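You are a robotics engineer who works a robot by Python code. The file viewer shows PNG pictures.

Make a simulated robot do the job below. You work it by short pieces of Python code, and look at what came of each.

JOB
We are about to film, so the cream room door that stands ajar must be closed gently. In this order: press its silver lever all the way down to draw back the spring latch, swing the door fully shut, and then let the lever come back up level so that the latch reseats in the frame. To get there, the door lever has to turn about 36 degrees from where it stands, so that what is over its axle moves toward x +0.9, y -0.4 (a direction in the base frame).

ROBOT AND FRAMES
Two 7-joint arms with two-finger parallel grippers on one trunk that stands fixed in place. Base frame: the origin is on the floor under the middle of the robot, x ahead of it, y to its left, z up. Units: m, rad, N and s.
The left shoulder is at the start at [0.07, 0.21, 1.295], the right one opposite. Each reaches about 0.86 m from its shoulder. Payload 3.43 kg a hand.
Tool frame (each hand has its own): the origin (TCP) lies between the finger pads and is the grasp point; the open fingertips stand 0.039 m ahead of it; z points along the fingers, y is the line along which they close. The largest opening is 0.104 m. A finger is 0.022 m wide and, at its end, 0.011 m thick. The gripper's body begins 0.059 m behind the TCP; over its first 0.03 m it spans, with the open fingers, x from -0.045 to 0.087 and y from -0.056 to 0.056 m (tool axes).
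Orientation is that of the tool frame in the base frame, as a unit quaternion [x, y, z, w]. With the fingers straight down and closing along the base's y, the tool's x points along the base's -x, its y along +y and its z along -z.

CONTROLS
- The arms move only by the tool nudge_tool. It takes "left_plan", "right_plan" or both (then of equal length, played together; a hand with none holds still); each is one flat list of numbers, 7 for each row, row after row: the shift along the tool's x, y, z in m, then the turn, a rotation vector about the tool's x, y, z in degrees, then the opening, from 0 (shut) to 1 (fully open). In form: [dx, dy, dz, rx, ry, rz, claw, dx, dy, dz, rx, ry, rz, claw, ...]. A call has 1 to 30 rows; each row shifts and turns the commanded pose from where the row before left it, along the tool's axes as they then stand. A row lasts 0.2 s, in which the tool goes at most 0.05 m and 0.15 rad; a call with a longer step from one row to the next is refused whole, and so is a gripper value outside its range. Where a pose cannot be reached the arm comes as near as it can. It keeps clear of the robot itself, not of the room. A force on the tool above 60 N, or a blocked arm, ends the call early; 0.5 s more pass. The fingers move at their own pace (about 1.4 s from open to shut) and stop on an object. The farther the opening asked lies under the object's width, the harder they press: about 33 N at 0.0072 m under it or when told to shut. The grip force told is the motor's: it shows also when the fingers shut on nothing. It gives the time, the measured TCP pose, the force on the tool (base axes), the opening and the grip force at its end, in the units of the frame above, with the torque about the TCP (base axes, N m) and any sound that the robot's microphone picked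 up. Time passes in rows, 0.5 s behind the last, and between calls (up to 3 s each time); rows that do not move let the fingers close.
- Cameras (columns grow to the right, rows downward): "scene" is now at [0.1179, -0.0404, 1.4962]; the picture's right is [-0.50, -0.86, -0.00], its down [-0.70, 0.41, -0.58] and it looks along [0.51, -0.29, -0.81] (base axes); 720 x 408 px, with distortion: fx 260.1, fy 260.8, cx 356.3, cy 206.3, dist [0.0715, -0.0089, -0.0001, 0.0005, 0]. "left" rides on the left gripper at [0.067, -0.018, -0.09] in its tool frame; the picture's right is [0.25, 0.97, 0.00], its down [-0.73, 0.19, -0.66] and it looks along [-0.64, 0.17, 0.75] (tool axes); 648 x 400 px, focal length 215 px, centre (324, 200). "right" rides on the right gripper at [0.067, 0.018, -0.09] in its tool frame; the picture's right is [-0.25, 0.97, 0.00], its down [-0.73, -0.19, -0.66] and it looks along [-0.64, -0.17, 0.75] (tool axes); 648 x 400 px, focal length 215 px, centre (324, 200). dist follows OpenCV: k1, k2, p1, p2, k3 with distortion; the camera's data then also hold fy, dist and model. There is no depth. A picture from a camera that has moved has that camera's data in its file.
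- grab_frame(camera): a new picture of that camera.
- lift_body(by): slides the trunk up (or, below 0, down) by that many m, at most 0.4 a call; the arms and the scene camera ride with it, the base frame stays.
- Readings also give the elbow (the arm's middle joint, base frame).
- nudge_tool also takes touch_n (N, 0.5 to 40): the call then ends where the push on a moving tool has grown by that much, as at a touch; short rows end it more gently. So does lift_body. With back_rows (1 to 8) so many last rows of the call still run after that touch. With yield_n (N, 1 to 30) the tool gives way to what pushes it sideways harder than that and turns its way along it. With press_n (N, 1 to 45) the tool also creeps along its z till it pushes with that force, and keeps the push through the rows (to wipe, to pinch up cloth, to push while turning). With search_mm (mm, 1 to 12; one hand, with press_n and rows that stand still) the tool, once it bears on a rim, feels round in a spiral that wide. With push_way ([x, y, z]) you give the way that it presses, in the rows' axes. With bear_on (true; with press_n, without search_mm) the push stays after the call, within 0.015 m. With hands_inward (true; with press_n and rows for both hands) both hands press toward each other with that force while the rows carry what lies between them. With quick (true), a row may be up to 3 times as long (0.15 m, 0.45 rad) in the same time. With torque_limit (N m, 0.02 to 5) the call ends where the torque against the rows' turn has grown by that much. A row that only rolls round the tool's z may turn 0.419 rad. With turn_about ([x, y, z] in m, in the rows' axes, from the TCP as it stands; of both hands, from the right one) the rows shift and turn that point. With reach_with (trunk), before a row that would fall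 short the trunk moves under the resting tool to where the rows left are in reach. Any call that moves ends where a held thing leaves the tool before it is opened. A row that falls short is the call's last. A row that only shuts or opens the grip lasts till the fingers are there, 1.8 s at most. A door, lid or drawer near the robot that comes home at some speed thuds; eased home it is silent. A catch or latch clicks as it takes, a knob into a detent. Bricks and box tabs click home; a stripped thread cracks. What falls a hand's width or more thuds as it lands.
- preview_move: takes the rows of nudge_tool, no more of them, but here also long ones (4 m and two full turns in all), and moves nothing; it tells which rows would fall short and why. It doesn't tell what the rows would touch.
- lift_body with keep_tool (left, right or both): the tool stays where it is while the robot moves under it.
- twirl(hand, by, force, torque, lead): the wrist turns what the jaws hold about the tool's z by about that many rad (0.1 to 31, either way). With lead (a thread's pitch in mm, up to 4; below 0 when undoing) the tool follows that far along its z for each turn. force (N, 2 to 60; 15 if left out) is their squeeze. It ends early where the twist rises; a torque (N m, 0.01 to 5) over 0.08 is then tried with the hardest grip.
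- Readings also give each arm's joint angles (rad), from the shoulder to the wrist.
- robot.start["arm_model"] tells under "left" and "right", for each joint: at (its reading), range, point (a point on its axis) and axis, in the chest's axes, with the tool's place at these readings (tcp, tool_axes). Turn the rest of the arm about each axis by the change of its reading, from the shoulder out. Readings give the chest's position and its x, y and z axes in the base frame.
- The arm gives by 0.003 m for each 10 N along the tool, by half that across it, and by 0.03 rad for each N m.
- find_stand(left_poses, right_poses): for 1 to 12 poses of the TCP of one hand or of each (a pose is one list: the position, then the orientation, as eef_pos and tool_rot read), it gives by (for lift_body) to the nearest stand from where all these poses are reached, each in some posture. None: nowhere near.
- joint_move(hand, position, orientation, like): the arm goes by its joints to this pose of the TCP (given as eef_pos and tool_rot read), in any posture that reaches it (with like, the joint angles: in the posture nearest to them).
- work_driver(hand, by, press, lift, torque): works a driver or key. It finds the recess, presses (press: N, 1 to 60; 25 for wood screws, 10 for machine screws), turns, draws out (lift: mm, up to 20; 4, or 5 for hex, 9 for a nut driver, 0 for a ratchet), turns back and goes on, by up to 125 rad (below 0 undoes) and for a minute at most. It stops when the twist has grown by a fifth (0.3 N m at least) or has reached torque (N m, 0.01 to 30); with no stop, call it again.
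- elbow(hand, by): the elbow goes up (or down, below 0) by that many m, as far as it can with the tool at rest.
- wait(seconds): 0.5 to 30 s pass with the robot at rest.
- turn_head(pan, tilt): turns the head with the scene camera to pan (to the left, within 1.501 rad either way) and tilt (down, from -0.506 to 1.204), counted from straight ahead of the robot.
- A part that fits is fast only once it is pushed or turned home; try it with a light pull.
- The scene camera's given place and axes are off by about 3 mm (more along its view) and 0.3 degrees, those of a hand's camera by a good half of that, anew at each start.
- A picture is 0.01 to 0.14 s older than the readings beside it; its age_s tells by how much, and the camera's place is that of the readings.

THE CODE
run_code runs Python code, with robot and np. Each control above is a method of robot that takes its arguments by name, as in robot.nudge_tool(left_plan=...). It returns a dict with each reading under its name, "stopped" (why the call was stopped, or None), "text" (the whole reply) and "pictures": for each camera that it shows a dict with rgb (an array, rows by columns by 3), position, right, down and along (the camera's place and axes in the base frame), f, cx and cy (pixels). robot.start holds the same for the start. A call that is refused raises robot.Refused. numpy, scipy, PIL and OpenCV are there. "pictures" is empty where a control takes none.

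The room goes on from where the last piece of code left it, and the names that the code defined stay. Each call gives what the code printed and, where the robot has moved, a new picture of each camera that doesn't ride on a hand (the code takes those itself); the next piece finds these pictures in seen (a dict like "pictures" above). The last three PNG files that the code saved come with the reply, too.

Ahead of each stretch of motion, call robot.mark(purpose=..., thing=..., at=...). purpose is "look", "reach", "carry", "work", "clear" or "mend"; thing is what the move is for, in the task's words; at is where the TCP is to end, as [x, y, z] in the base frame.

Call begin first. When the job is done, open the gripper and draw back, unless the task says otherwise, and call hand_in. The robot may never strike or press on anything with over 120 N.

Request:
begin()

```text
The code runs in /workdir/runs/start0.
time_s: 0.0
left_eef_pos: [0.5101, -0.0691, 1.2614]
left_tool_rot: [0.0, 1.0, 0.0, 0.001]
left_force: [-0.3, 0.4, -0.6]
left_ft_torque: [-0.03, 0.05, -0.02]
left_gripper_width: 0.1042
left_grip_force: 0.1
left_joint angles: [2.271, -0.213, -1.955, 1.084, -1.461, 0.846, 2.777]
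left_elbow: [0.338, 0.1079, 1.507]
right_eef_pos: [0.3356, -0.4851, 1.1948]
right_tool_rot: [0.0, 1.0, 0.001, 0.0]
right_force: [-0.4, 0.4, 0.2]
right_ft_torque: [0.0, 0.0, 0.01]
right_gripper_width: 0.1038
right_grip_force: 0.1
right_joint angles: [0.0, 2.361, -0.213, 2.035, -0.988, 0.602, 2.133]
right_elbow: [0.103, -0.4658, 1.5433]
trunk travel left (down, up): [-0.79, 0.15]
chest position: [0.0035, -0.0044, 1.2954]
chest axes: [[1.0, 0.0, -0.0032], [0.0, 1.0, 0.0024], [0.0032, -0.0024, 1.0]]
head pan, tilt: [-0.527, 0.942]
at 0 s; pictures: scene
```

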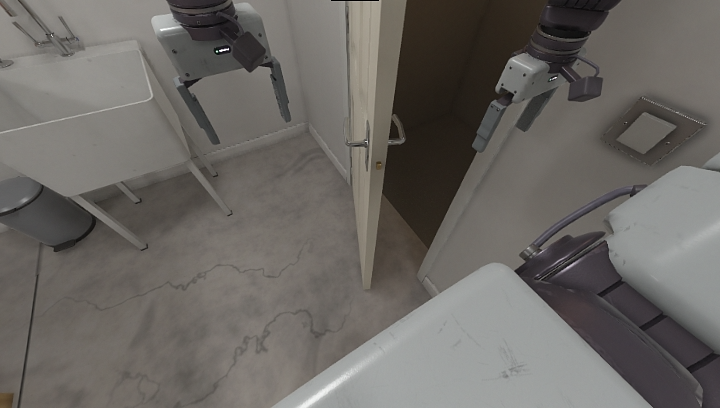

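```python
from PIL import Image
import cv2, json
print(robot.start.keys())
print(robot.start['arm_model'])
P={}
for c in ['scene','left','right']:
    r=robot.grab_frame(camera=c)
    P[c]=r['pictures'][c]
    print(c,{k:v for k,v in P[c].items() if k!='rgb'})
im=Image.fromarray(P['scene']['rgb']); im.crop((280,0,520,320)).resize((960,1280),Image.LANCZOS).save('s.png')
for c in ['left','right']:
    im=Image.fromarray(P[c]['rgb']); im.resize((1296,800),Image.LANCZOS).save(c+'.png')
```

```text
dict_keys(['stopped', 'text', 'time_s', 'left_eef_pos', 'left_tool_rot', 'left_force', 'left_ft_torque', 'left_gripper_width', 'left_grip_force', 'left_joint angles', 'left_elbow', 'right_eef_pos', 'right_tool_rot', 'right_force', 'right_ft_torque', 'right_gripper_width', 'right_grip_force', 'right_joint angles', 'right_elbow', 'trunk travel left (down, up)', 'chest position', 'chest axes', 'head pan, tilt', 'pictures', 'arm_model'])
{'left': {'at': [2.27155, -0.21363, -1.95442, 1.08333, -1.46154, 0.84614, 2.77734], 'range': [[-1.15192, 2.96706], [-0.40143, 2.56563], [-2.56563, 2.56563], [0.03491, 2.51327], [-1.46608, 1.46608], [-2.00713, 2.00713], [-3.00197, 3.00197]], 'point': [[0.0659, 0.142, 0.0001], [0.0659, 0.2127, -0.0001], [0.1453, 0.1903, 0.0674], [0.3333, 0.1104, 0.2123], [0.448, -0.0832, 0.2203], [0.5013, -0.0632, 0.1704], [0.5016, -0.0634, 0.1154]], 'axis': [[0.0, -1.0, 0.0024], [-0.6472, 0.0019, 0.7623], [-0.745, 0.2105, -0.633], [0.6606, 0.3642, -0.6565], [-0.615, -0.239, -0.7514], [-0.356, 0.9345, -0.0059], [-0.0059, 0.0041, 1.0]], 'slides': [False, False, False, False, False, False, False], 'tcp': [0.5025, -0.064, -0.0291], 'tool_axes': [[-1.0, 0.0003, -0.0059], [0.0003, 1.0, -0.0041], [0.0059, -0.0041, -1.0]]}, 'right': {'at': [0.00035, 2.36143, -0.21328, 2.03593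, -0.98855, 0.60266, 2.13314], 'range': [[-1.15192, 2.96706], [-0.40143, 2.56563], [-2.56563, 2.56563], [0.03491, 2.51327], [-1.46608, 1.46608], [-2.00713, 2.00713], [-3.00197, 3.00197]], 'point': [[0.0659, -0.1357, 0.0008], [0.0659, -0.2064, 0.001], [0.0656, -0.2811, 0.0769], [0.0946, -0.4601, 0.2496], [0.3031, -0.441, 0.1667], [0.3264, -0.4776, 0.1046], [0.3266, -0.4778, 0.0496]], 'axis': [[0.0, -1.0, 0.0024], [-1.0, 0.0, -0.0036], [-0.0025, -0.7016, 0.7125], [0.2092, 0.6964, 0.6865], [0.4363, -0.6947, 0.5718], [0.846, 0.5332, 0.0023], [0.0052, -0.0039, -1.0]], 'slides': [False, False, False, False, False, False, False], 'tcp': [0.3274, -0.4784, -0.0949], 'tool_axes': [[-1.0, -0.0001, -0.0052], [0.0, 1.0, -0.0039], [0.0052, -0.0039, -1.0]]}}
scene {'position': array([ 0.1179, -0.0404,  1.4962]), 'right': array([-5.034e-01, -8.641e-01, -5.000e-04]), 'down': array([-0.7006,  0.4085, -0.585 ]), 'along': array([ 0.5057, -0.2941, -0.811 ]), 'f': 260.1, 'cx': 356.3, 'cy': 206.3, 'fy': 260.8, 'dist': array([ 0.0715, -0.0089, -0.0001,  0.0005,  0.    ]), 'model': 'radial', 'age_s': 0.045}
left {'position': array([ 0.4434, -0.089 ,  1.353 ]), 'right': array([-0.2527,  0.9676,  0.0015]), 'down': array([0.7297, 0.1895, 0.657 ]), 'along': array([ 0.6354,  0.167 , -0.7539]), 'f': 215.4, 'cx': 324.0, 'cy': 200.0, 'age_s': 0.041}
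right {'position': array([ 0.2674, -0.4662,  1.2853]), 'right': array([0.2545, 0.9671, 0.0012]), 'down': array([ 0.7304, -0.193 ,  0.6553]), 'along': array([ 0.634 , -0.1659, -0.7554]), 'f': 215.4, 'cx': 324.0, 'cy': 200.0, 'age_s': 0.035}
at 0 s; pictures: s.png, left.png, right.png
```

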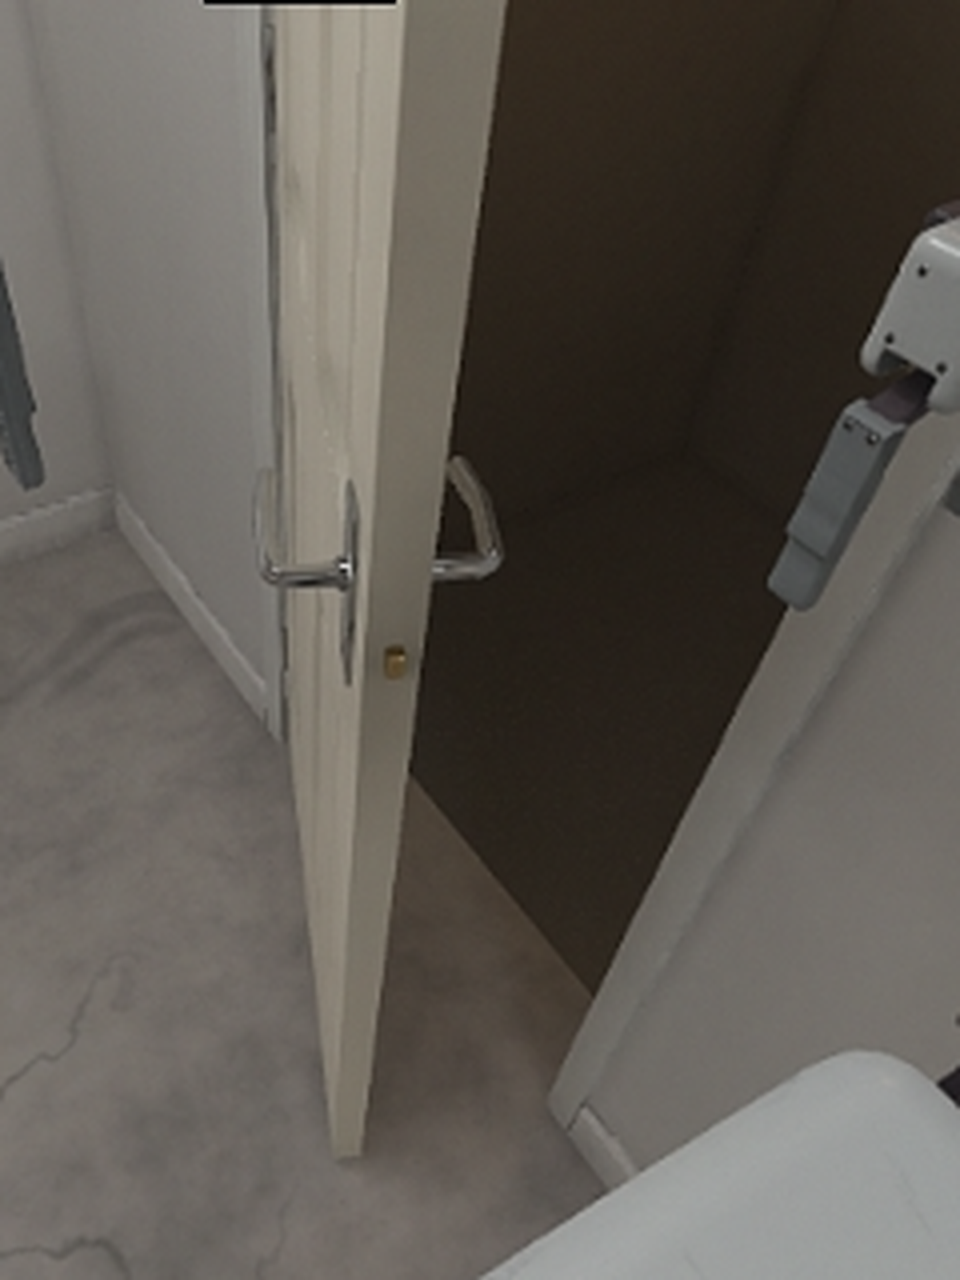

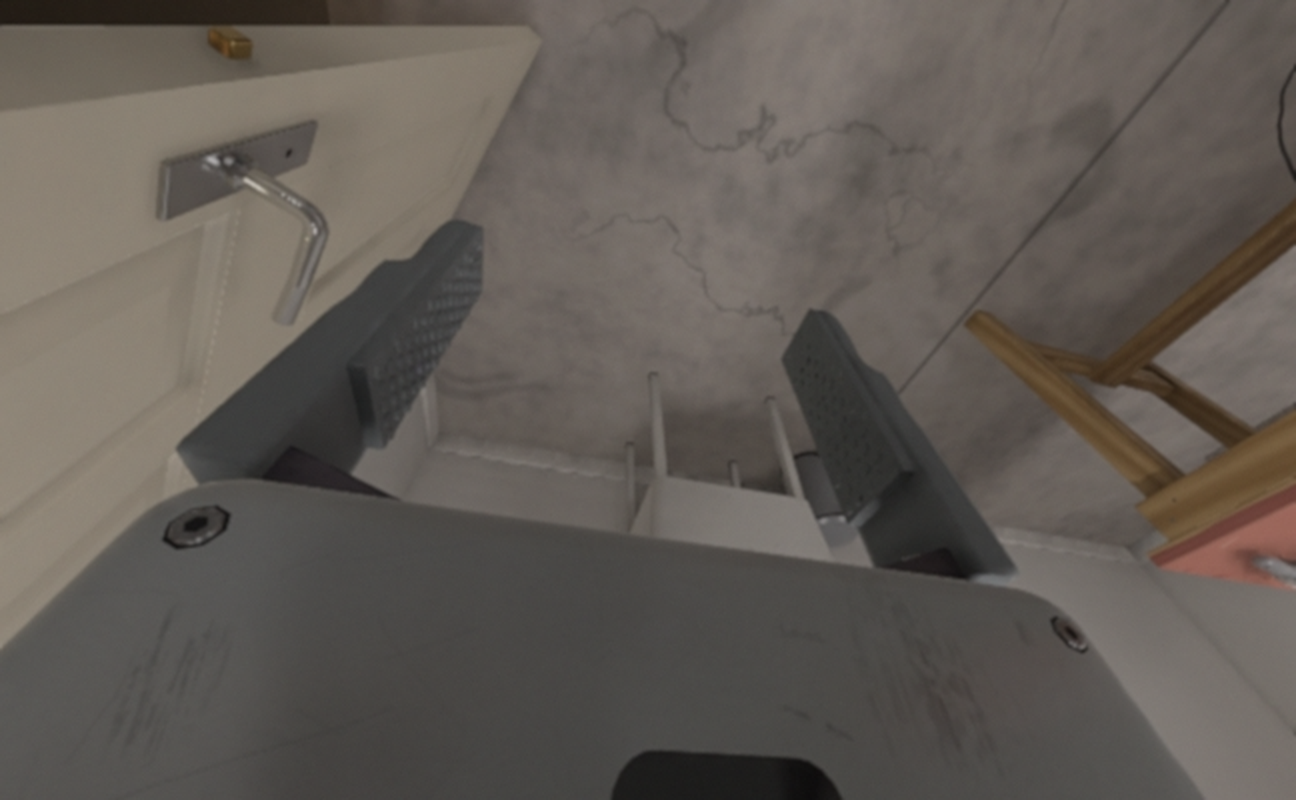

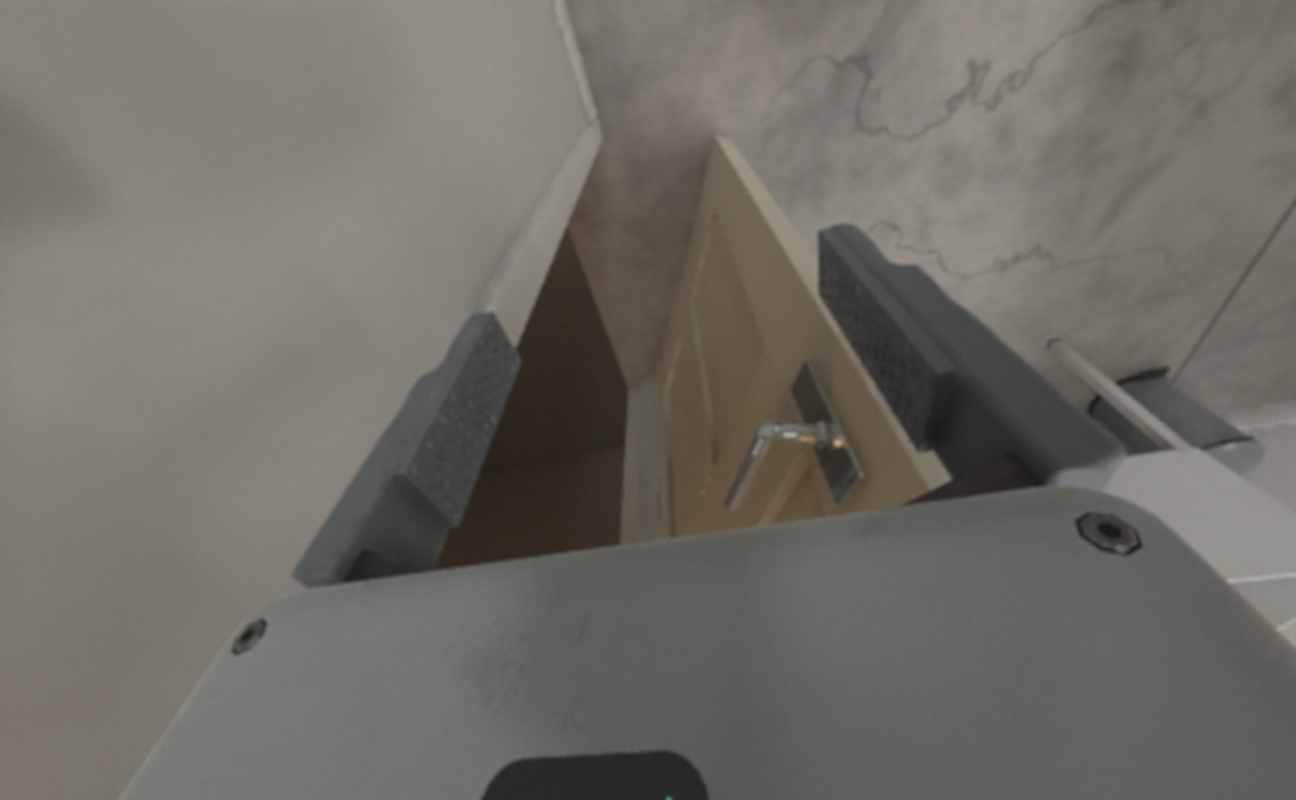

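```python
from PIL import ImageDraw
def avg(c,n=6):
    L=[robot.grab_frame(camera=c)['pictures'][c] for _ in range(n)]
    p=dict(L[-1]); p['rgb']=np.mean([l['rgb'].astype(float) for l in L],0).round().astype(np.uint8); return p
def crop(p,box,s,name,step=10,gam=1.0,pts=None):
    a=p['rgb']
    if gam!=1: a=(255*(a/255.)**gam).astype(np.uint8)
    im=Image.fromarray(a).crop(box).resize(((box[2]-box[0])*s,(box[3]-box[1])*s),Image.BICUBIC)
    d=ImageDraw.Draw(im)
    for x in range((box[0]//step+1)*step,box[2],step):
        X=(x-box[0]+.5)*s; d.line([(X,0),(X,8)],fill=(255,255,0)); d.text((X+2,8),str(x),fill=(255,255,0))
        for y in range((box[1]//step+1)*step,box[3],step):
            Y=(y-box[1]+.5)*s; d.ellipse([X-1,Y-1,X+1,Y+1],fill=(0,255,255))
    for y in range((box[1]//step+1)*step,box[3],step):
        Y=(y-box[1]+.5)*s; d.line([(0,Y),(8,Y)],fill=(255,255,0)); d.text((10,Y-5),str(y),fill=(255,255,0))
    if pts is not None:
        for q in pts:
            X=(q[0]-box[0]+.5)*s;Y=(q[1]-box[1]+.5)*s; d.ellipse([X-2,Y-2,X+2,Y+2],fill=(255,0,0))
    im.save(name)
def ray(p,u,v):
    if 'dist' in p:
        K=np.array([[p['f'],0,p['cx']],[0,p.get('fy',p['f']),p['cy']],[0,0,1]])
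        x,y=cv2.undistortPoints(np.array([[[u,v]]],float),K,np.array(p['dist'],float))[0,0]
    else: x,y=(u-p['cx'])/p['f'],(v-p['cy'])/p['f']
    d=x*np.array(p['right'])+y*np.array(p['down'])+np.array(p['along'])
    return np.array(p['position']),d/np.linalg.norm(d)
def proj(p,X):
    d=np.array(X)-p['position']; c=np.array([d@p['right'],d@p['down'],d@p['along']])
    x,y=c[0]/c[2],c[1]/c[2]
    if 'dist' in p:
        k1,k2,p1,p2,k3=p['dist']; r=x*x+y*y; g=1+k1*r+k2*r*r+k3*r**3
        x,y=x*g+2*p1*x*y+p2*(r+2*x*x),y*g+p1*(r+2*y*y)+2*p2*x*y
    return np.array([p['cx']+p['f']*x,p['cy']+p.get('fy',p['f'])*y])
def tri(*obs):
    A=np.zeros((3,3));b=np.zeros(3);R=[]
    for p,u,v in obs:
        o,d=ray(p,u,v);M=np.eye(3)-np.outer(d,d);A+=M;b+=M@o;R.append((o,M))
    X=np.linalg.solve(A,b);return X.round(4),[round(float(np.linalg.norm(M@(X-o))),4) for o,M in R]
def onz(p,u,v,z=0):
    o,d=ray(p,u,v);return (o+d*(z-o[2])/d[2]).round(4)
P={c:avg(c) for c in ['scene','left','right']}
crop(P['scene'],(330,100,420,190),12,'a.png',gam=.8)
crop(P['left'],(60,0,200,175),7,'b.png',gam=.7)
crop(P['right'],(340,165,450,275),10,'c.png',gam=.7)
```

```text
at 0 s; pictures: a.png, b.png, c.png
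```

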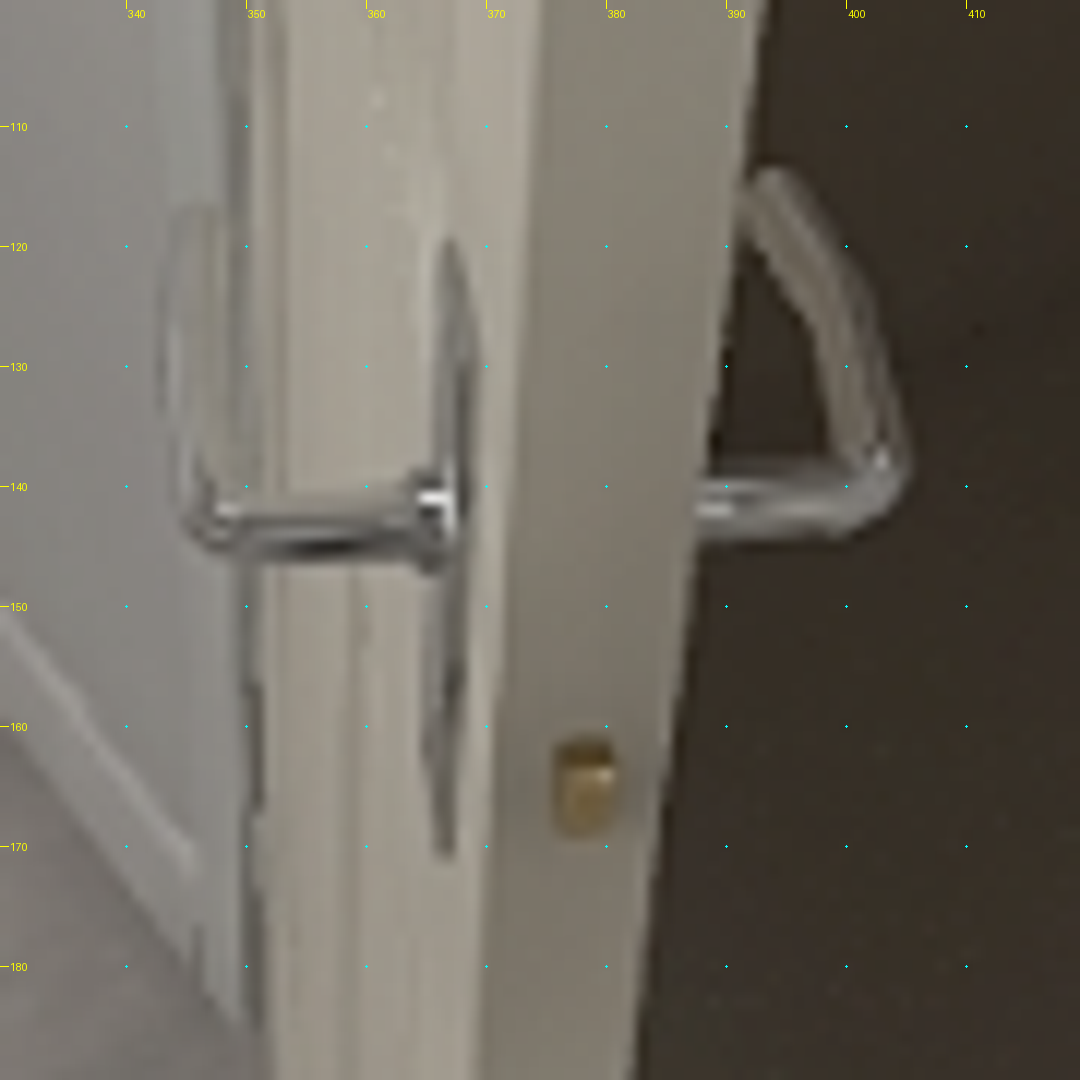

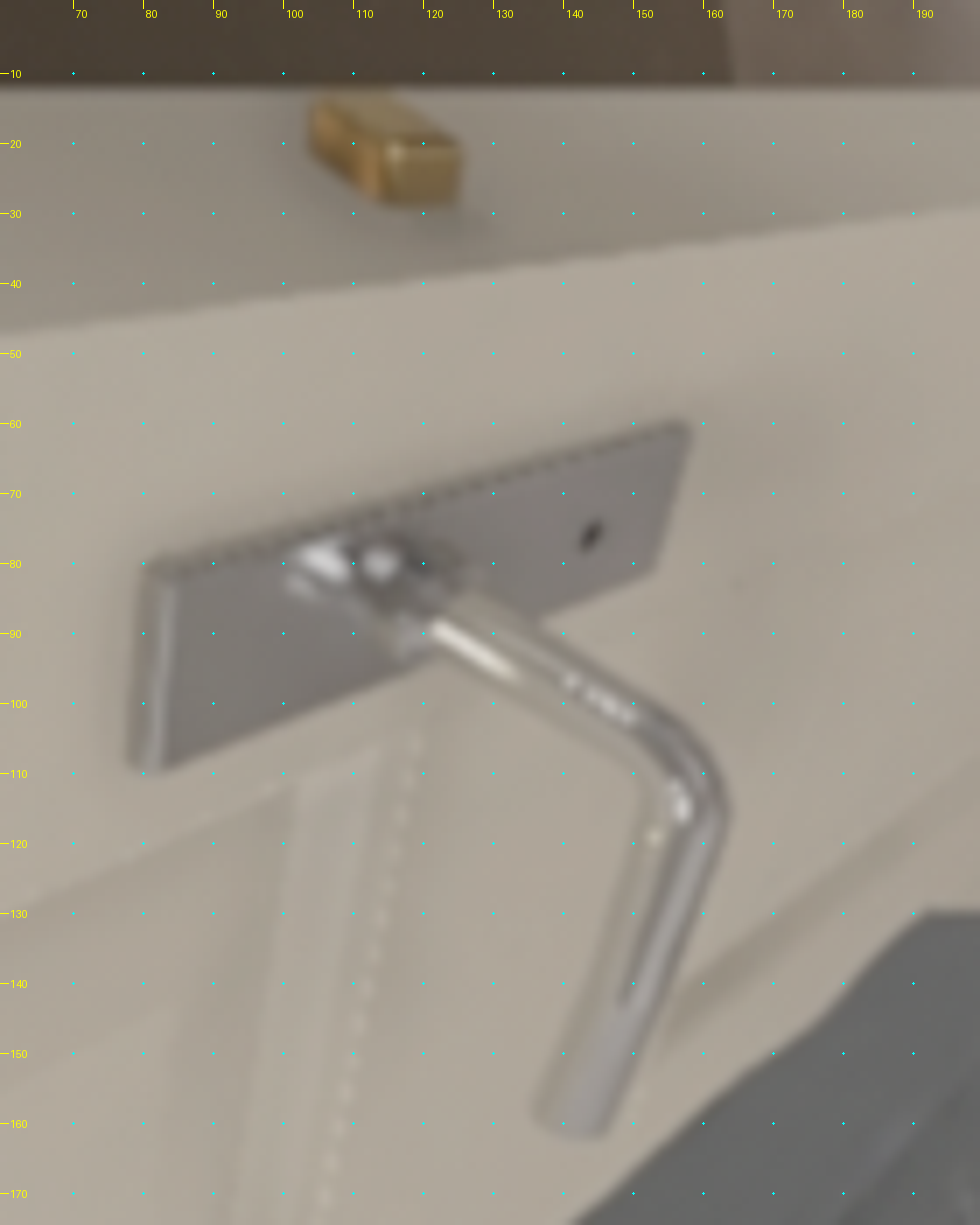

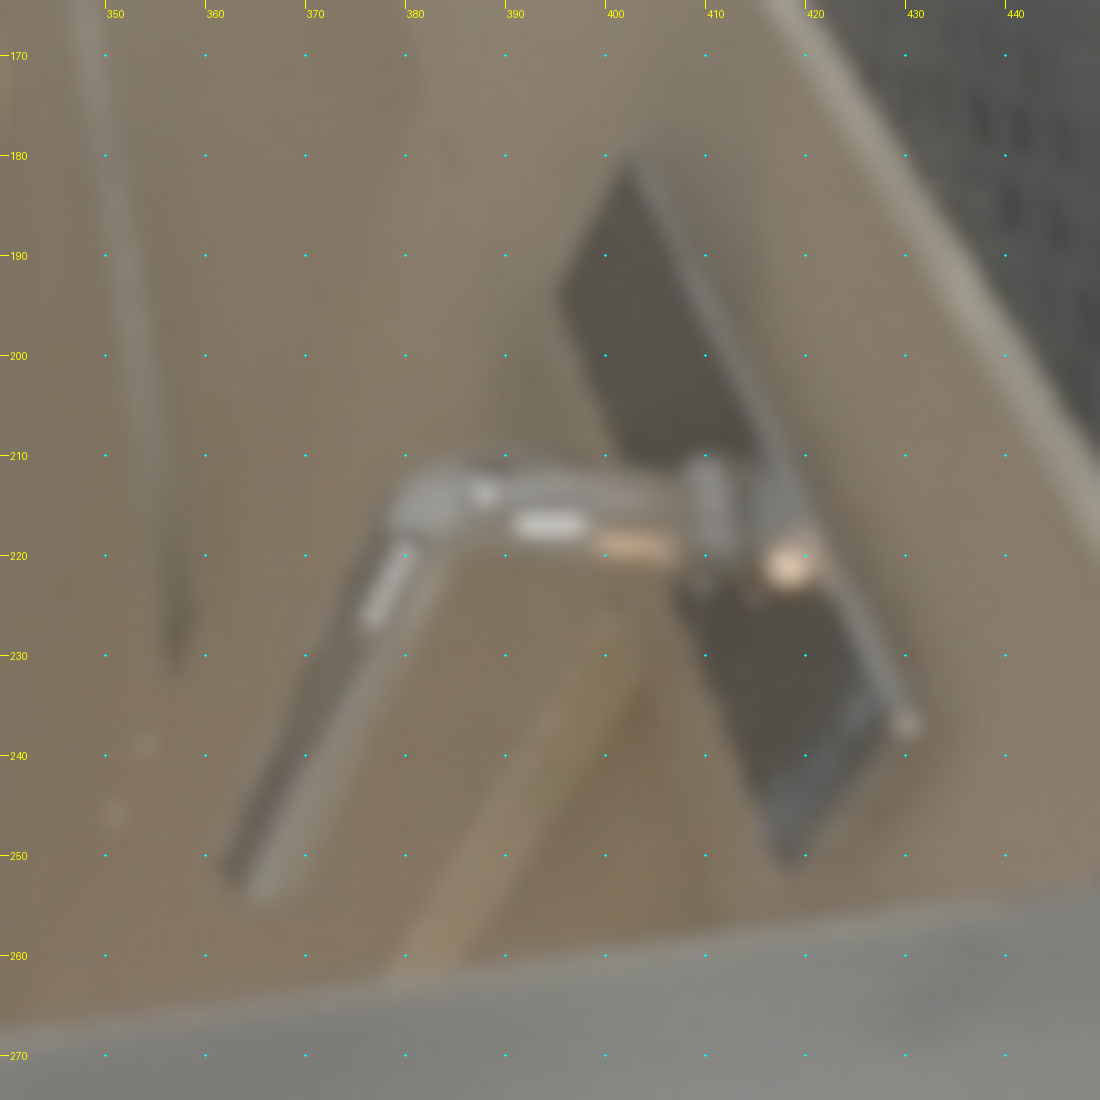

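```python
S,L,Rr=P['scene'],P['left'],P['right']
print('latch tip',tri((S,378,166.5),(L,120,24.5)))
print('hub base',tri((S,367.3,142.5),(L,109,82)))
print('corner',tri((S,346,142.5),(L,160,110)))
print('tip',tri((S,346.3,117.5),(L,141,160)))
print('plate top far',tri((S,366.5,119.5),(L,82,109.5)))
print('plate bottom near',tri((S,366,171),(L,158,61)))
print('other corner',tri((S,404,141),(Rr,382,214)))
print('other tip',tri((S,393.8,115.5),(Rr,364.5,252)))
crop(S,(290,110,460,310),6,'a.png',gam=.7)
crop(L,(190,0,300,240),5,'b.png',gam=.7)
crop(Rr,(260,0,400,280),5,'c.png',gam=.7)
```

```text
latch tip (array([ 0.523 , -0.3454,  0.9845]), [0.0013, 0.0013])
hub base (array([ 0.5851, -0.3496,  1.0237]), [0.0047, 0.0047])
corner (array([ 0.6099, -0.2951,  1.0244]), [0.0009, 0.0009])
tip (array([ 0.7215, -0.3572,  1.0108]), [0.0009, 0.0009])
plate top far (array([ 0.6075, -0.3565,  1.0755]), [0.001, 0.001])
plate bottom near (array([ 0.5732, -0.3408,  0.9249]), [0.0024, 0.0024])
other corner (array([ 0.5401, -0.4359,  1.0225]), [0.0027, 0.0027])
other tip (array([ 0.6497, -0.4796,  1.0179]), [0.0012, 0.0012])
at 0 s; pictures: a.png, b.png, c.png
```

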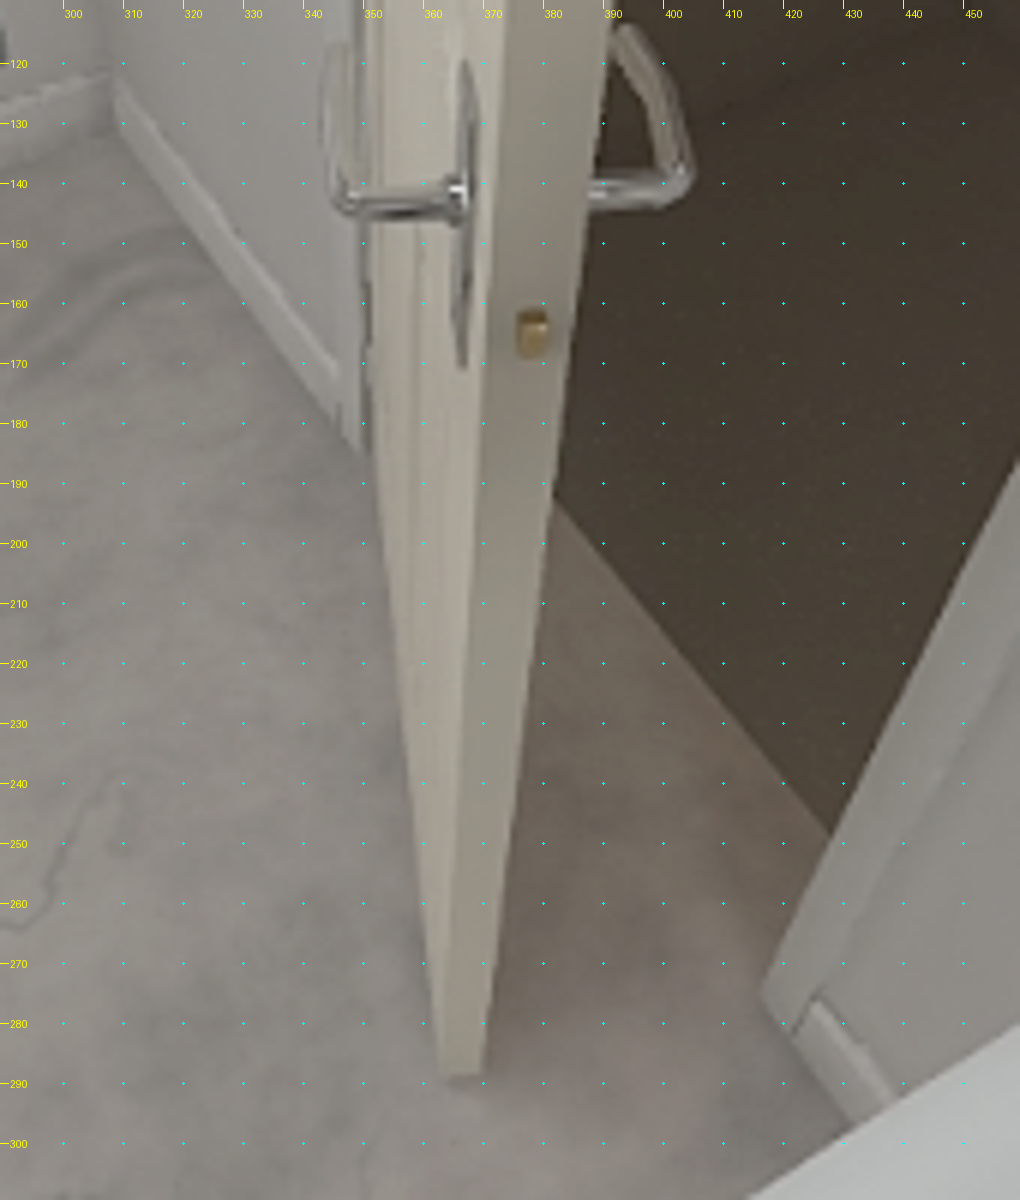

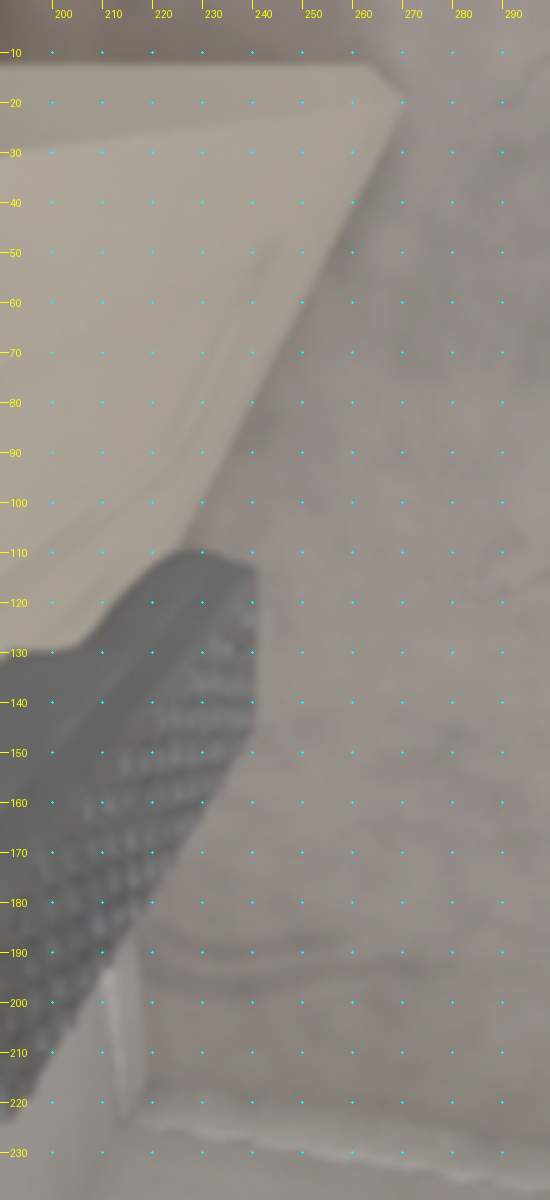

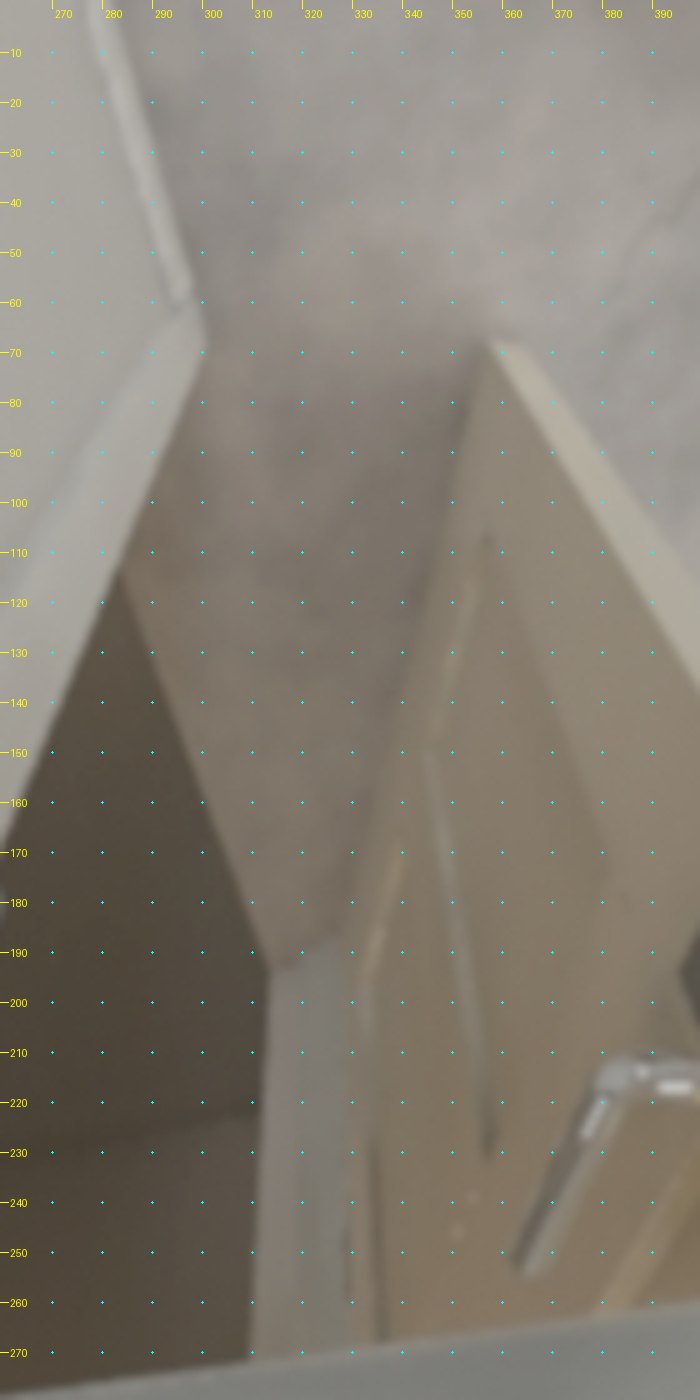

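```python
print('door foot room',tri((S,362.7,288.7),(L,270.5,19.5),(Rr,364.5,68.5)), onz(S,362.7,288.7,.01),onz(L,270.5,19.5,.01))
print('door foot back',tri((S,370,288.5),(L,263.5,12.3),(Rr,357,67)))
for uv in [(352.5,190),(356,230),(360,265)]: print('S bottom',onz(S,*uv,.01))
for uv in [(226,108),(240,79.5),(255,50)]: print('L bottom',onz(L,*uv,.01))
for uv in [(328,186),(340,135),(350,95)]: print('R bottom',onz(Rr,*uv,.01))
for uv in [(308.5,131),(330,160),(345,179.5),(349.5,185),(416.5,275),(421.5,282),(432,296.5)]: print('S wall',onz(S,*uv))
for uv in [(283,3),(298.5,57),(301,68),(313.5,193),(284,114),(327,187)]: print('R wall',onz(Rr,*uv))
print('thresh',onz(S,382,192.5),onz(S,428,249))
crop(S,(325,0,425,130),9,'a.png',gam=.8)
crop(S,(400,0,720,220),4,'b.png',step=20,gam=.8)
```

```text
door foot room (array([ 0.5283, -0.3217,  0.015 ]), [0.0038, 0.0066, 0.0029]) [ 0.5267 -0.3198  0.01  ] [ 0.5326 -0.3279  0.01  ]
door foot back (array([ 0.5109, -0.3576,  0.0114]), [0.0045, 0.0056, 0.0029])
S bottom [ 1.1865 -0.6296  0.01  ]
S bottom [ 0.8792 -0.4807  0.01  ]
S bottom [ 0.6565 -0.3791  0.01  ]
L bottom [ 1.0126 -0.5485  0.01  ]
L bottom [ 0.8333 -0.4676  0.01  ]
L bottom [ 0.6741 -0.3937  0.01  ]
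R bottom [ 1.2123 -0.6826  0.01  ]
R bottom [ 0.8461 -0.5141  0.01  ]
R bottom [ 0.6337 -0.4129  0.01  ]
S wall [ 1.9742 -0.63    0.    ]
S wall [ 1.5572 -0.6311  0.    ]
S wall [ 1.3124 -0.6352  0.    ]
S wall [ 1.2471 -0.638   0.    ]
S wall [ 0.4396 -0.639   0.    ]
S wall [ 0.3922 -0.6379  0.    ]
S wall [ 0.299  -0.6365  0.    ]
R wall [ 0.1892 -0.6308  0.    ]
R wall [ 0.3958 -0.6306  0.    ]
R wall [ 0.4443 -0.6338  0.    ]
R wall [ 1.2567 -0.8083  0.    ]
R wall [ 0.6403 -0.8054  0.    ]
R wall [ 1.227  -0.6938 -0.    ]
thresh [ 1.0635 -0.8094  0.    ] [ 0.5374 -0.8067  0.    ]
at 0 s; pictures: a.png, b.png
```

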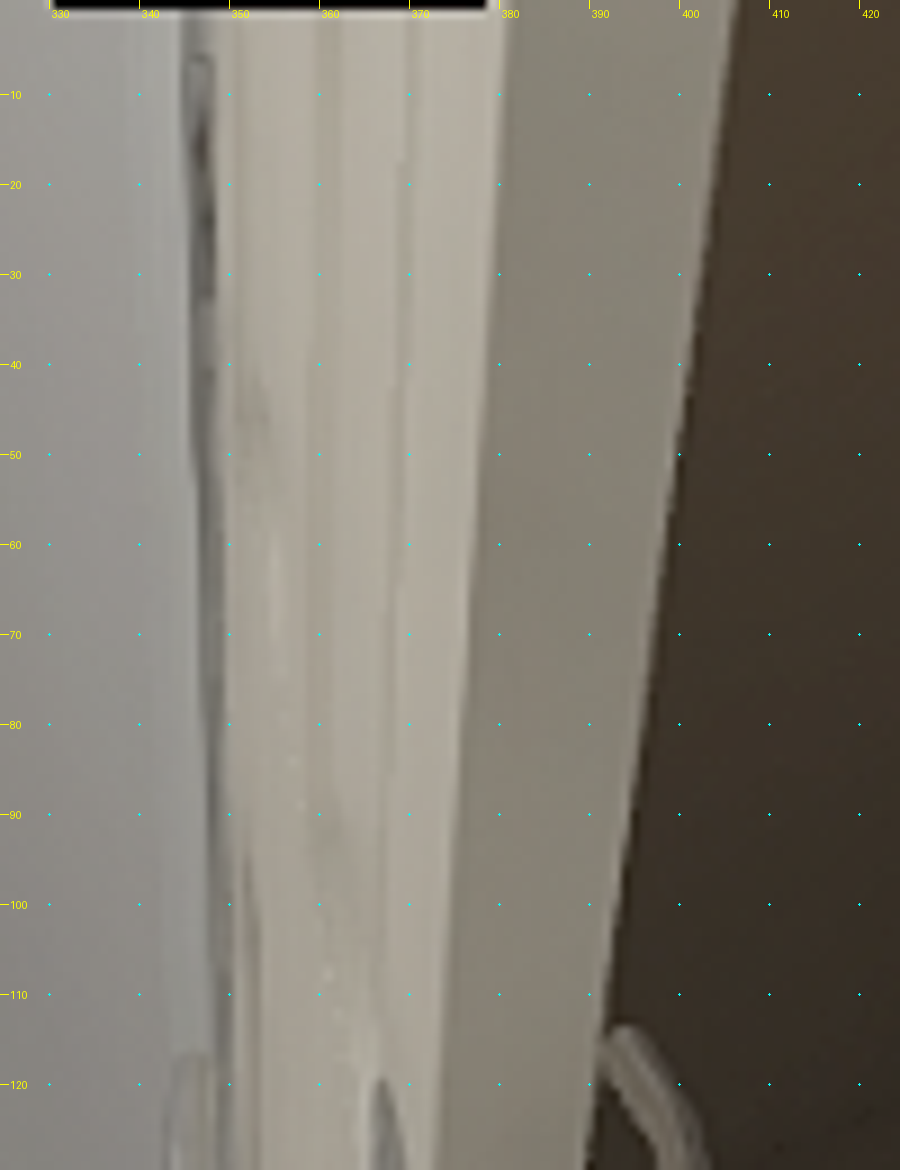

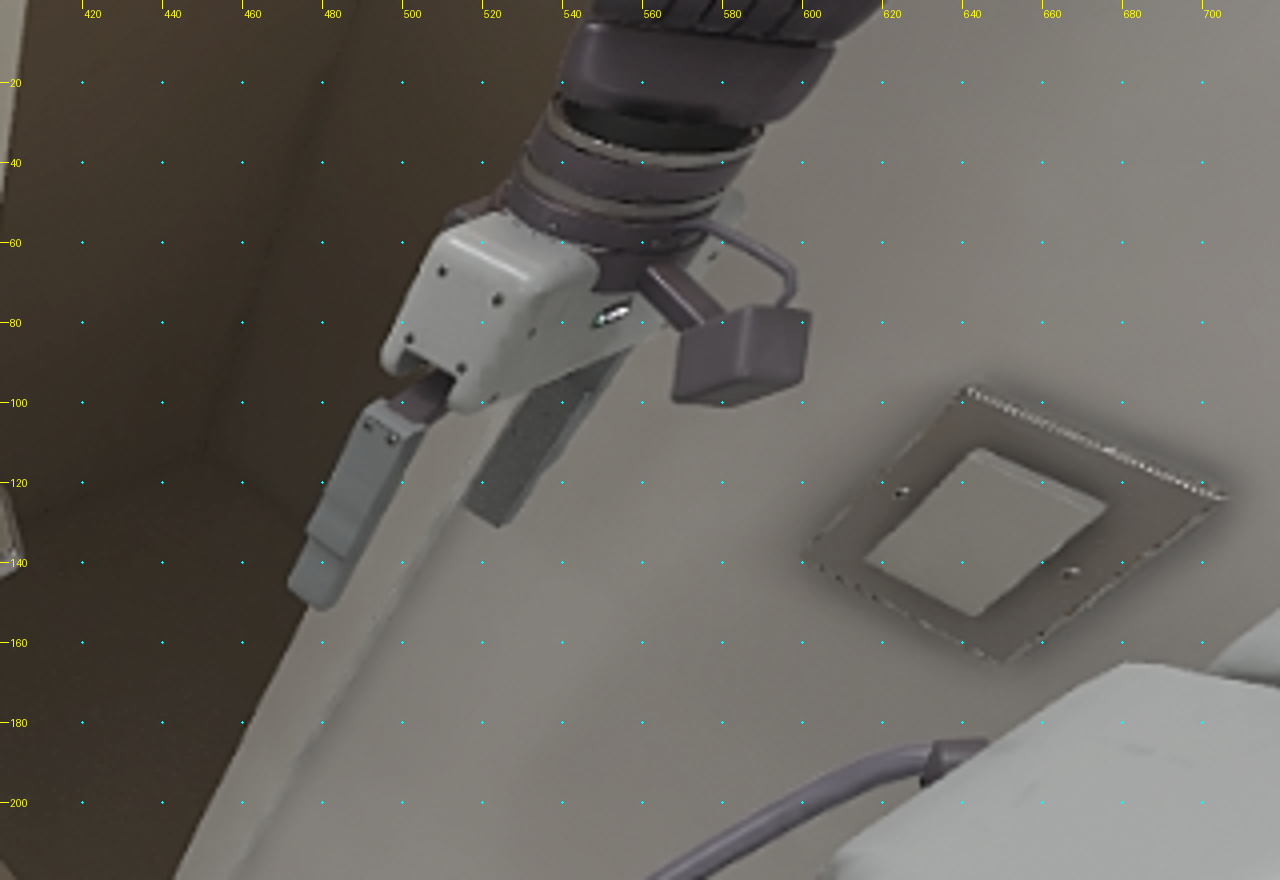

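```python
from scipy.spatial.transform import Rotation as Rot, Slerp
from scipy.optimize import least_squares
for uv in [(346.8,10),(347,30),(350.5,165)]:
    o,d_=ray(S,*uv)
    print([ (o+d_*(y-o[1])/d_[1]).round(3) for y in (-0.635,-0.645)])
AM=robot.start['arm_model']
CH=np.array(robot.start['chest position']); CA=np.array(robot.start['chest axes']).T
def fk(q,side='right',ch=None):
    m=AM[side]; ch=CH if ch is None else ch
    R=np.eye(3);t=np.zeros(3);pts=[]
    for i in range(7):
        p=np.array(m['point'][i]);a=np.array(m['axis'][i]);a=a/np.linalg.norm(a)
        pts.append(R@p+t)
        Ri=Rot.from_rotvec(a*(q[i]-m['at'][i])).as_matrix()
        t=R@(p-Ri@p)+t;R=R@Ri
    tcp=R@np.array(m['tcp'])+t; T=R@np.array(m['tool_axes']).T
    return CA@tcp+ch,CA@T,np.array(pts)@CA.T+ch
q0=np.array(robot.start['right_joint angles']); print(fk(q0))
lo,hi=np.array(AM['right']['range']).T
def ik(p,R,q,ch=None,w=0.01):
    def f(x):
        a,T,_=fk(x,ch=ch)
        return np.r_[(a-p)*5,Rot.from_matrix(T@R.T).as_rotvec(),w*(x-q)]
    s=least_squares(f,np.clip(q,lo+.021,hi-.021),bounds=(lo+.02,hi-.02),xtol=1e-5,ftol=1e-5)
    return s.x,np.linalg.norm(s.fun[:3])/5,np.linalg.norm(s.fun[3:6])
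Z=np.array([0,0,1.])
H=np.array([1.228,-0.643,0]); th0=np.radians(25)
d0=np.array([np.cos(th0),-np.sin(th0),0]); n0=np.array([np.sin(th0),np.cos(th0),0])
C0=np.array([0.609,-0.295,1.023])
def grasp(phi,psi,r=0.075,flip=False):
    phi,psi=np.radians([phi,psi])
    z0=-n0*np.cos(phi)-Z*np.sin(phi)
    z=z0*np.cos(psi)+d0*np.sin(psi); y=np.cross(z0,-d0)
    if flip:y=-y
    return C0+r*d0,np.c_[np.cross(y,z),y,z]
def pose(g,lev,sw):
    p,R=g
    Rl=Rot.from_rotvec(n0*np.radians(lev)).as_matrix(); p=C0+Rl@(p-C0);R=Rl@R
    Rs=Rot.from_rotvec(Z*np.radians(sw)).as_matrix(); return H+Rs@(p-H),Rs@R
print(pose(grasp(0,0),36,25))
def rows(p,R,poses,claws):
    out=[]
    for (p2,R2),c in zip(poses,claws):
        out+=list(R.T@(p2-p))+list(Rot.from_matrix(R.T@R2).as_rotvec(degrees=True))+[c];p,R=p2,R2
    return [float(x) for x in out]
p0=np.array(robot.start['right_eef_pos']);R0=Rot.from_quat(robot.start['right_tool_rot']).as_matrix()
g=grasp(40,25)
ps=[(np.array([0.45,-0.27,1.1]),Slerp([0,1],Rot.from_matrix([R0,g[1]]))(0.6).as_matrix()),(g[0]-0.07*g[1][:,2],g[1]),g,pose(g,36,0),pose(g,36,12),pose(g,36,25),pose(g,0,25)]
r=robot.preview_move(right_plan=rows(p0,R0,ps,[1]*7));print(r)
```

```text
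[array([ 1.214, -0.635,  1.087]), array([ 1.232, -0.645,  1.08 ])]
[array([ 1.217, -0.635,  1.019]), array([ 1.235, -0.645,  1.011])]
[array([ 1.217, -0.635,  0.238]), array([ 1.236, -0.645,  0.216])]
(array([ 0.33102933, -0.48273543,  1.19830105]), array([[-1.00001343e+00, -2.21159828e-05,  3.22761540e-03],
       [-9.92702511e-05,  1.00000923e+00, -1.58451638e-03],
       [-3.22782473e-03, -1.58455791e-03, -1.00002266e+00]]), array([[ 0.06940256, -0.14010192,  1.29566344],
       [ 0.06940321, -0.2108024 ,  1.29569376],
       [ 0.06937259, -0.28571711,  1.37138325],
       [ 0.0989873 , -0.46519972,  1.54347916],
       [ 0.30727165, -0.44597299,  1.46006497],
       [ 0.33042282, -0.48239738,  1.39780554],
       [ 0.33051434, -0.48247002,  1.3428045 ]]))
(array([ 0.5806006 , -0.58920559,  0.97891611]), array([[-8.09016994e-01, -5.87785252e-01, -4.32218516e-18],
       [ 2.80721029e-17,  1.79529972e-17, -1.00000000e+00],
       [ 5.87785252e-01, -8.09016994e-01,  9.62591766e-18]]))
{'stopped': None, 'text': 'right hand would fall short: row 1, 2, 3, 4, 5, 6, 7 (row 1: joint 7 at its end (1 is at the shoulder); short by 0.084 m and 0.192 rad; another posture of the arm reaches the last pose; with reach_with the robot looks for a place from which the rows are in reach)', 'right hand would fall short': 'row 1, 2, 3, 4, 5, 6, 7 (row 1: joint 7 at its end (1 is at the shoulder); short by 0.084 m and 0.192 rad; another posture of the arm reaches the last pose; with reach_with the robot looks for a place from which the rows are in reach)', 'pictures': {}}
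at 0 s; pictures: scene
```

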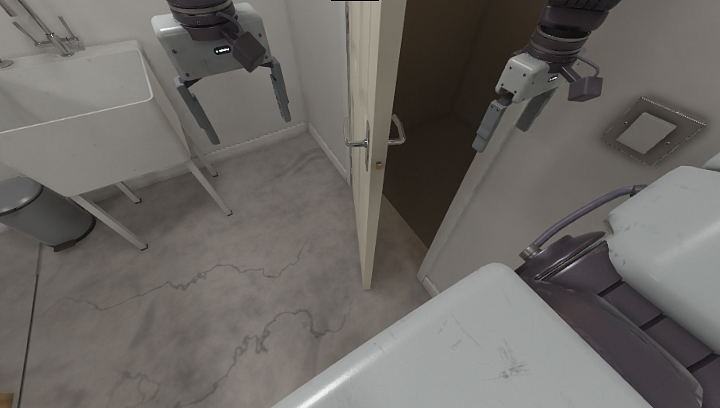

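```python
import time
m=AM['right']; PT=np.array(m['point']); AX=np.array(m['axis']); AX/=np.linalg.norm(AX,axis=1)[:,None]; AT=np.array(m['at'])
KK=[np.array([[0,-a[2],a[1]],[a[2],0,-a[0]],[-a[1],a[0],0]]) for a in AX]; K2=[k@k for k in KK]; I3=np.eye(3)
TC=np.array(m['tcp']); TA=np.array(m['tool_axes']).T
def fkj(q,dz=0):
    R=CA.copy();t=CH+[0,0,dz];pts=np.zeros((7,3));ax=np.zeros((7,3))
    for i in range(7):
        pts[i]=R@PT[i]+t;ax[i]=R@AX[i];a=q[i]-AT[i]
        Ri=I3+np.sin(a)*KK[i]+(1-np.cos(a))*K2[i]
        t=R@(PT[i]-Ri@PT[i])+t;R=R@Ri
    p=R@TC+t
    return p,R@TA,pts,np.r_[np.cross(ax,p-pts).T,ax.T]
def rv(M): return cv2.Rodrigues(M)[0][:,0]
def ikf(p,R,q,dz=0,it=40):
    q=q.copy()
    for k in range(it):
        a,T,pts,J=fkj(q,dz); e=np.r_[(p-a)*4,rv(R@T.T)]
        if np.linalg.norm(e)<2e-3:return q,True,pts
        J=J.copy();J[:3]*=4
        for _ in range(3):
            dq=J.T@np.linalg.solve(J@J.T+1e-3*np.eye(6),e)
            bad=((q>=hi-.031)&(dq>0))|((q<=lo+.031)&(dq<0))
            if not bad.any():break
            J[:,bad]=0
        q=np.clip(q+dq*min(1,.4/(abs(dq).max()+1e-9)),lo+.03,hi-.03)
    return q,False,pts
def doordist(X,sw):
    th=th0-np.radians(sw); d=np.array([np.cos(th),-np.sin(th),0]); n=np.array([np.sin(th),np.cos(th),0])
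    a=(X-H)@d;b=(X-H)@n+0.004
    return np.hypot(np.maximum(0,-0.772-a),np.maximum(0,np.maximum(b,-0.04-b)))
def armpts(pts): 
    s=np.linspace(0,1,8)[:,None]
    return np.r_[pts[1]+s*(pts[3]-pts[1]),pts[3]+s*(pts[5]-pts[3])]
rng=np.random.default_rng(0)
t=time.time()
for dz in (0,-0.15):
  for flip in (False,True):
    for phi in (0,30,60):
      for psi in (15,30,45):
        g=grasp(phi,psi,flip=flip); best=None
        for s in range(12):
            q,ok,pts=ikf(*g,rng.uniform(lo,hi),dz)
            if not ok: continue
            qs=[q];cl=[doordist(armpts(pts),0).min()];el=[pts[3]]
            for lev,sw in [(18,0),(36,0),(36,8),(36,16),(36,25),(18,25),(0,25)]:
                q,ok,pts=ikf(*pose(g,lev,sw),q,dz)
                if not ok:break
                qs.append(q);cl.append(min(doordist(armpts(pts),sw).min(),armpts(pts)[:,1].min()+.635));el.append(pts[3])
            if not ok:continue
            qs=np.array(qs);mg=min((qs-lo).min(),(hi-qs).min());sc=min(mg,.4)+3*min(min(cl),.13)
            if best is None or sc>best[0]:best=(sc,mg,min(cl),qs[0].round(2),qs[5].round(2),el[0].round(2),el[5].round(2))
        print(dz,flip,phi,psi,None if best is None else (round(best[1],2),round(best[2],3),*map(list,map(np.ndarray.tolist,best[3:]))))
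print(time.time()-t)
```

```text
0 False 0 15 None
0 False 0 30 (np.float64(0.03), np.float64(0.156), [1.17, -0.04, -1.57, 0.19, -0.24, -1.73, 0.64], [1.28, 0.92, -1.81, 1.29, -0.87, -1.31, 0.8], [0.39, -0.17, 1.16], [0.3, -0.48, 1.22])
0 False 0 45 (np.float64(0.03), np.float64(0.136), [1.22, -0.14, -2.04, 0.08, -1.25, -1.21, 1.64], [1.69, 0.92, -2.53, 1.48, -0.56, -0.99, 0.93], [0.39, -0.13, 1.16], [0.3, -0.48, 1.3])
0 False 30 15 None
0 False 30 30 None
0 False 30 45 (np.float64(0.07), np.float64(0.15), [0.87, -0.33, 0.26, 0.94, 1.26, -0.04, -1.52], [0.8, 0.09, 0.65, 1.28, 1.03, -0.82, -2.59], [0.35, -0.1, 1.1], [0.34, -0.26, 1.07])
0 False 60 15 None
0 False 60 30 (np.float64(0.15), np.float64(0.069), [0.92, 0.31, -0.44, 1.19, -0.62, -1.83, 1.0], [1.09, 0.68, -0.27, 0.55, -1.1, -1.43, 0.36], [0.36, -0.31, 1.11], [0.33, -0.43, 1.19])
0 False 60 45 (np.float64(0.03), np.float64(0.106), [0.86, -0.34, 0.35, 1.27, 1.23, -0.47, -1.46], [1.22, 0.2, 1.06, 0.86, 1.28, -0.57, -2.66], [0.34, -0.1, 1.1], [0.4, -0.31, 1.19])
0 True 0 15 None
0 True 0 30 (np.float64(0.03), np.float64(0.156), [1.16, -0.04, -1.57, 0.19, -0.23, -1.72, -2.51], [1.28, 0.92, -1.81, 1.29, -0.87, -1.31, -2.34], [0.39, -0.17, 1.16], [0.3, -0.48, 1.22])
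0 True 0 45 (np.float64(0.03), np.float64(0.136), [1.22, -0.15, -2.04, 0.07, -1.24, -1.21, -1.5], [1.69, 0.92, -2.53, 1.48, -0.56, -0.99, -2.21], [0.39, -0.13, 1.16], [0.3, -0.48, 1.3])
0 True 30 15 None
0 True 30 30 None
0 True 30 45 (np.float64(0.13), np.float64(0.101), [1.14, 0.29, -1.72, 0.92, 1.28, -1.84, 2.77], [0.51, 0.49, 0.01, 1.35, 0.71, -1.32, 1.54], [0.38, -0.28, 1.14], [0.25, -0.38, 1.04])
0 True 60 15 None
0 True 60 30 (np.float64(0.03), np.float64(0.092), [1.12, -0.3, 0.52, 0.88, 1.42, -0.36, 1.69], [1.03, 0.43, -0.12, 0.55, 1.09, -1.44, 1.46], [0.39, -0.12, 1.17], [0.36, -0.36, 1.16])
0 True 60 45 (np.float64(0.03), np.float64(0.106), [0.86, -0.34, 0.33, 1.26, 1.23, -0.48, 1.69], [1.24, 0.19, 1.1, 0.87, 1.27, -0.54, 0.46], [0.34, -0.1, 1.1], [0.4, -0.3, 1.2])
-0.15 False 0 15 None
-0.15 False 0 30 (np.float64(0.03), np.float64(0.193), [1.39, -0.37, 1.13, 0.49, 1.18, 1.13, -1.94], [0.76, 0.07, 0.43, 1.57, 1.03, -0.58, -2.91], [0.41, -0.11, 1.1], [0.33, -0.25, 0.91])
-0.15 False 0 45 None
-0.15 False 30 15 None
-0.15 False 30 30 None
-0.15 False 30 45 None
-0.15 False 60 15 None
-0.15 False 60 30 None
-0.15 False 60 45 (np.float64(0.03), np.float64(0.075), [2.04, 0.28, -2.34, 1.37, -1.36, -0.3, 2.8], [2.09, 0.84, -2.41, 1.06, -1.19, 0.11, 1.4], [0.39, -0.29, 1.28], [0.3, -0.46, 1.25])
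-0.15 True 0 15 None
-0.15 True 0 30 (np.float64(0.03), np.float64(0.193), [1.39, -0.37, 1.13, 0.49, 1.18, 1.13, 1.2], [0.76, 0.06, 0.44, 1.57, 1.02, -0.57, 0.22], [0.41, -0.11, 1.1], [0.33, -0.24, 0.91])
-0.15 True 0 45 None
-0.15 True 30 15 None
-0.15 True 30 30 None
-0.15 True 30 45 None
-0.15 True 60 15 None
-0.15 True 60 30 None
-0.15 True 60 45 None
3.067824125289917
at 0 s; pictures: none, as the robot has not moved
```

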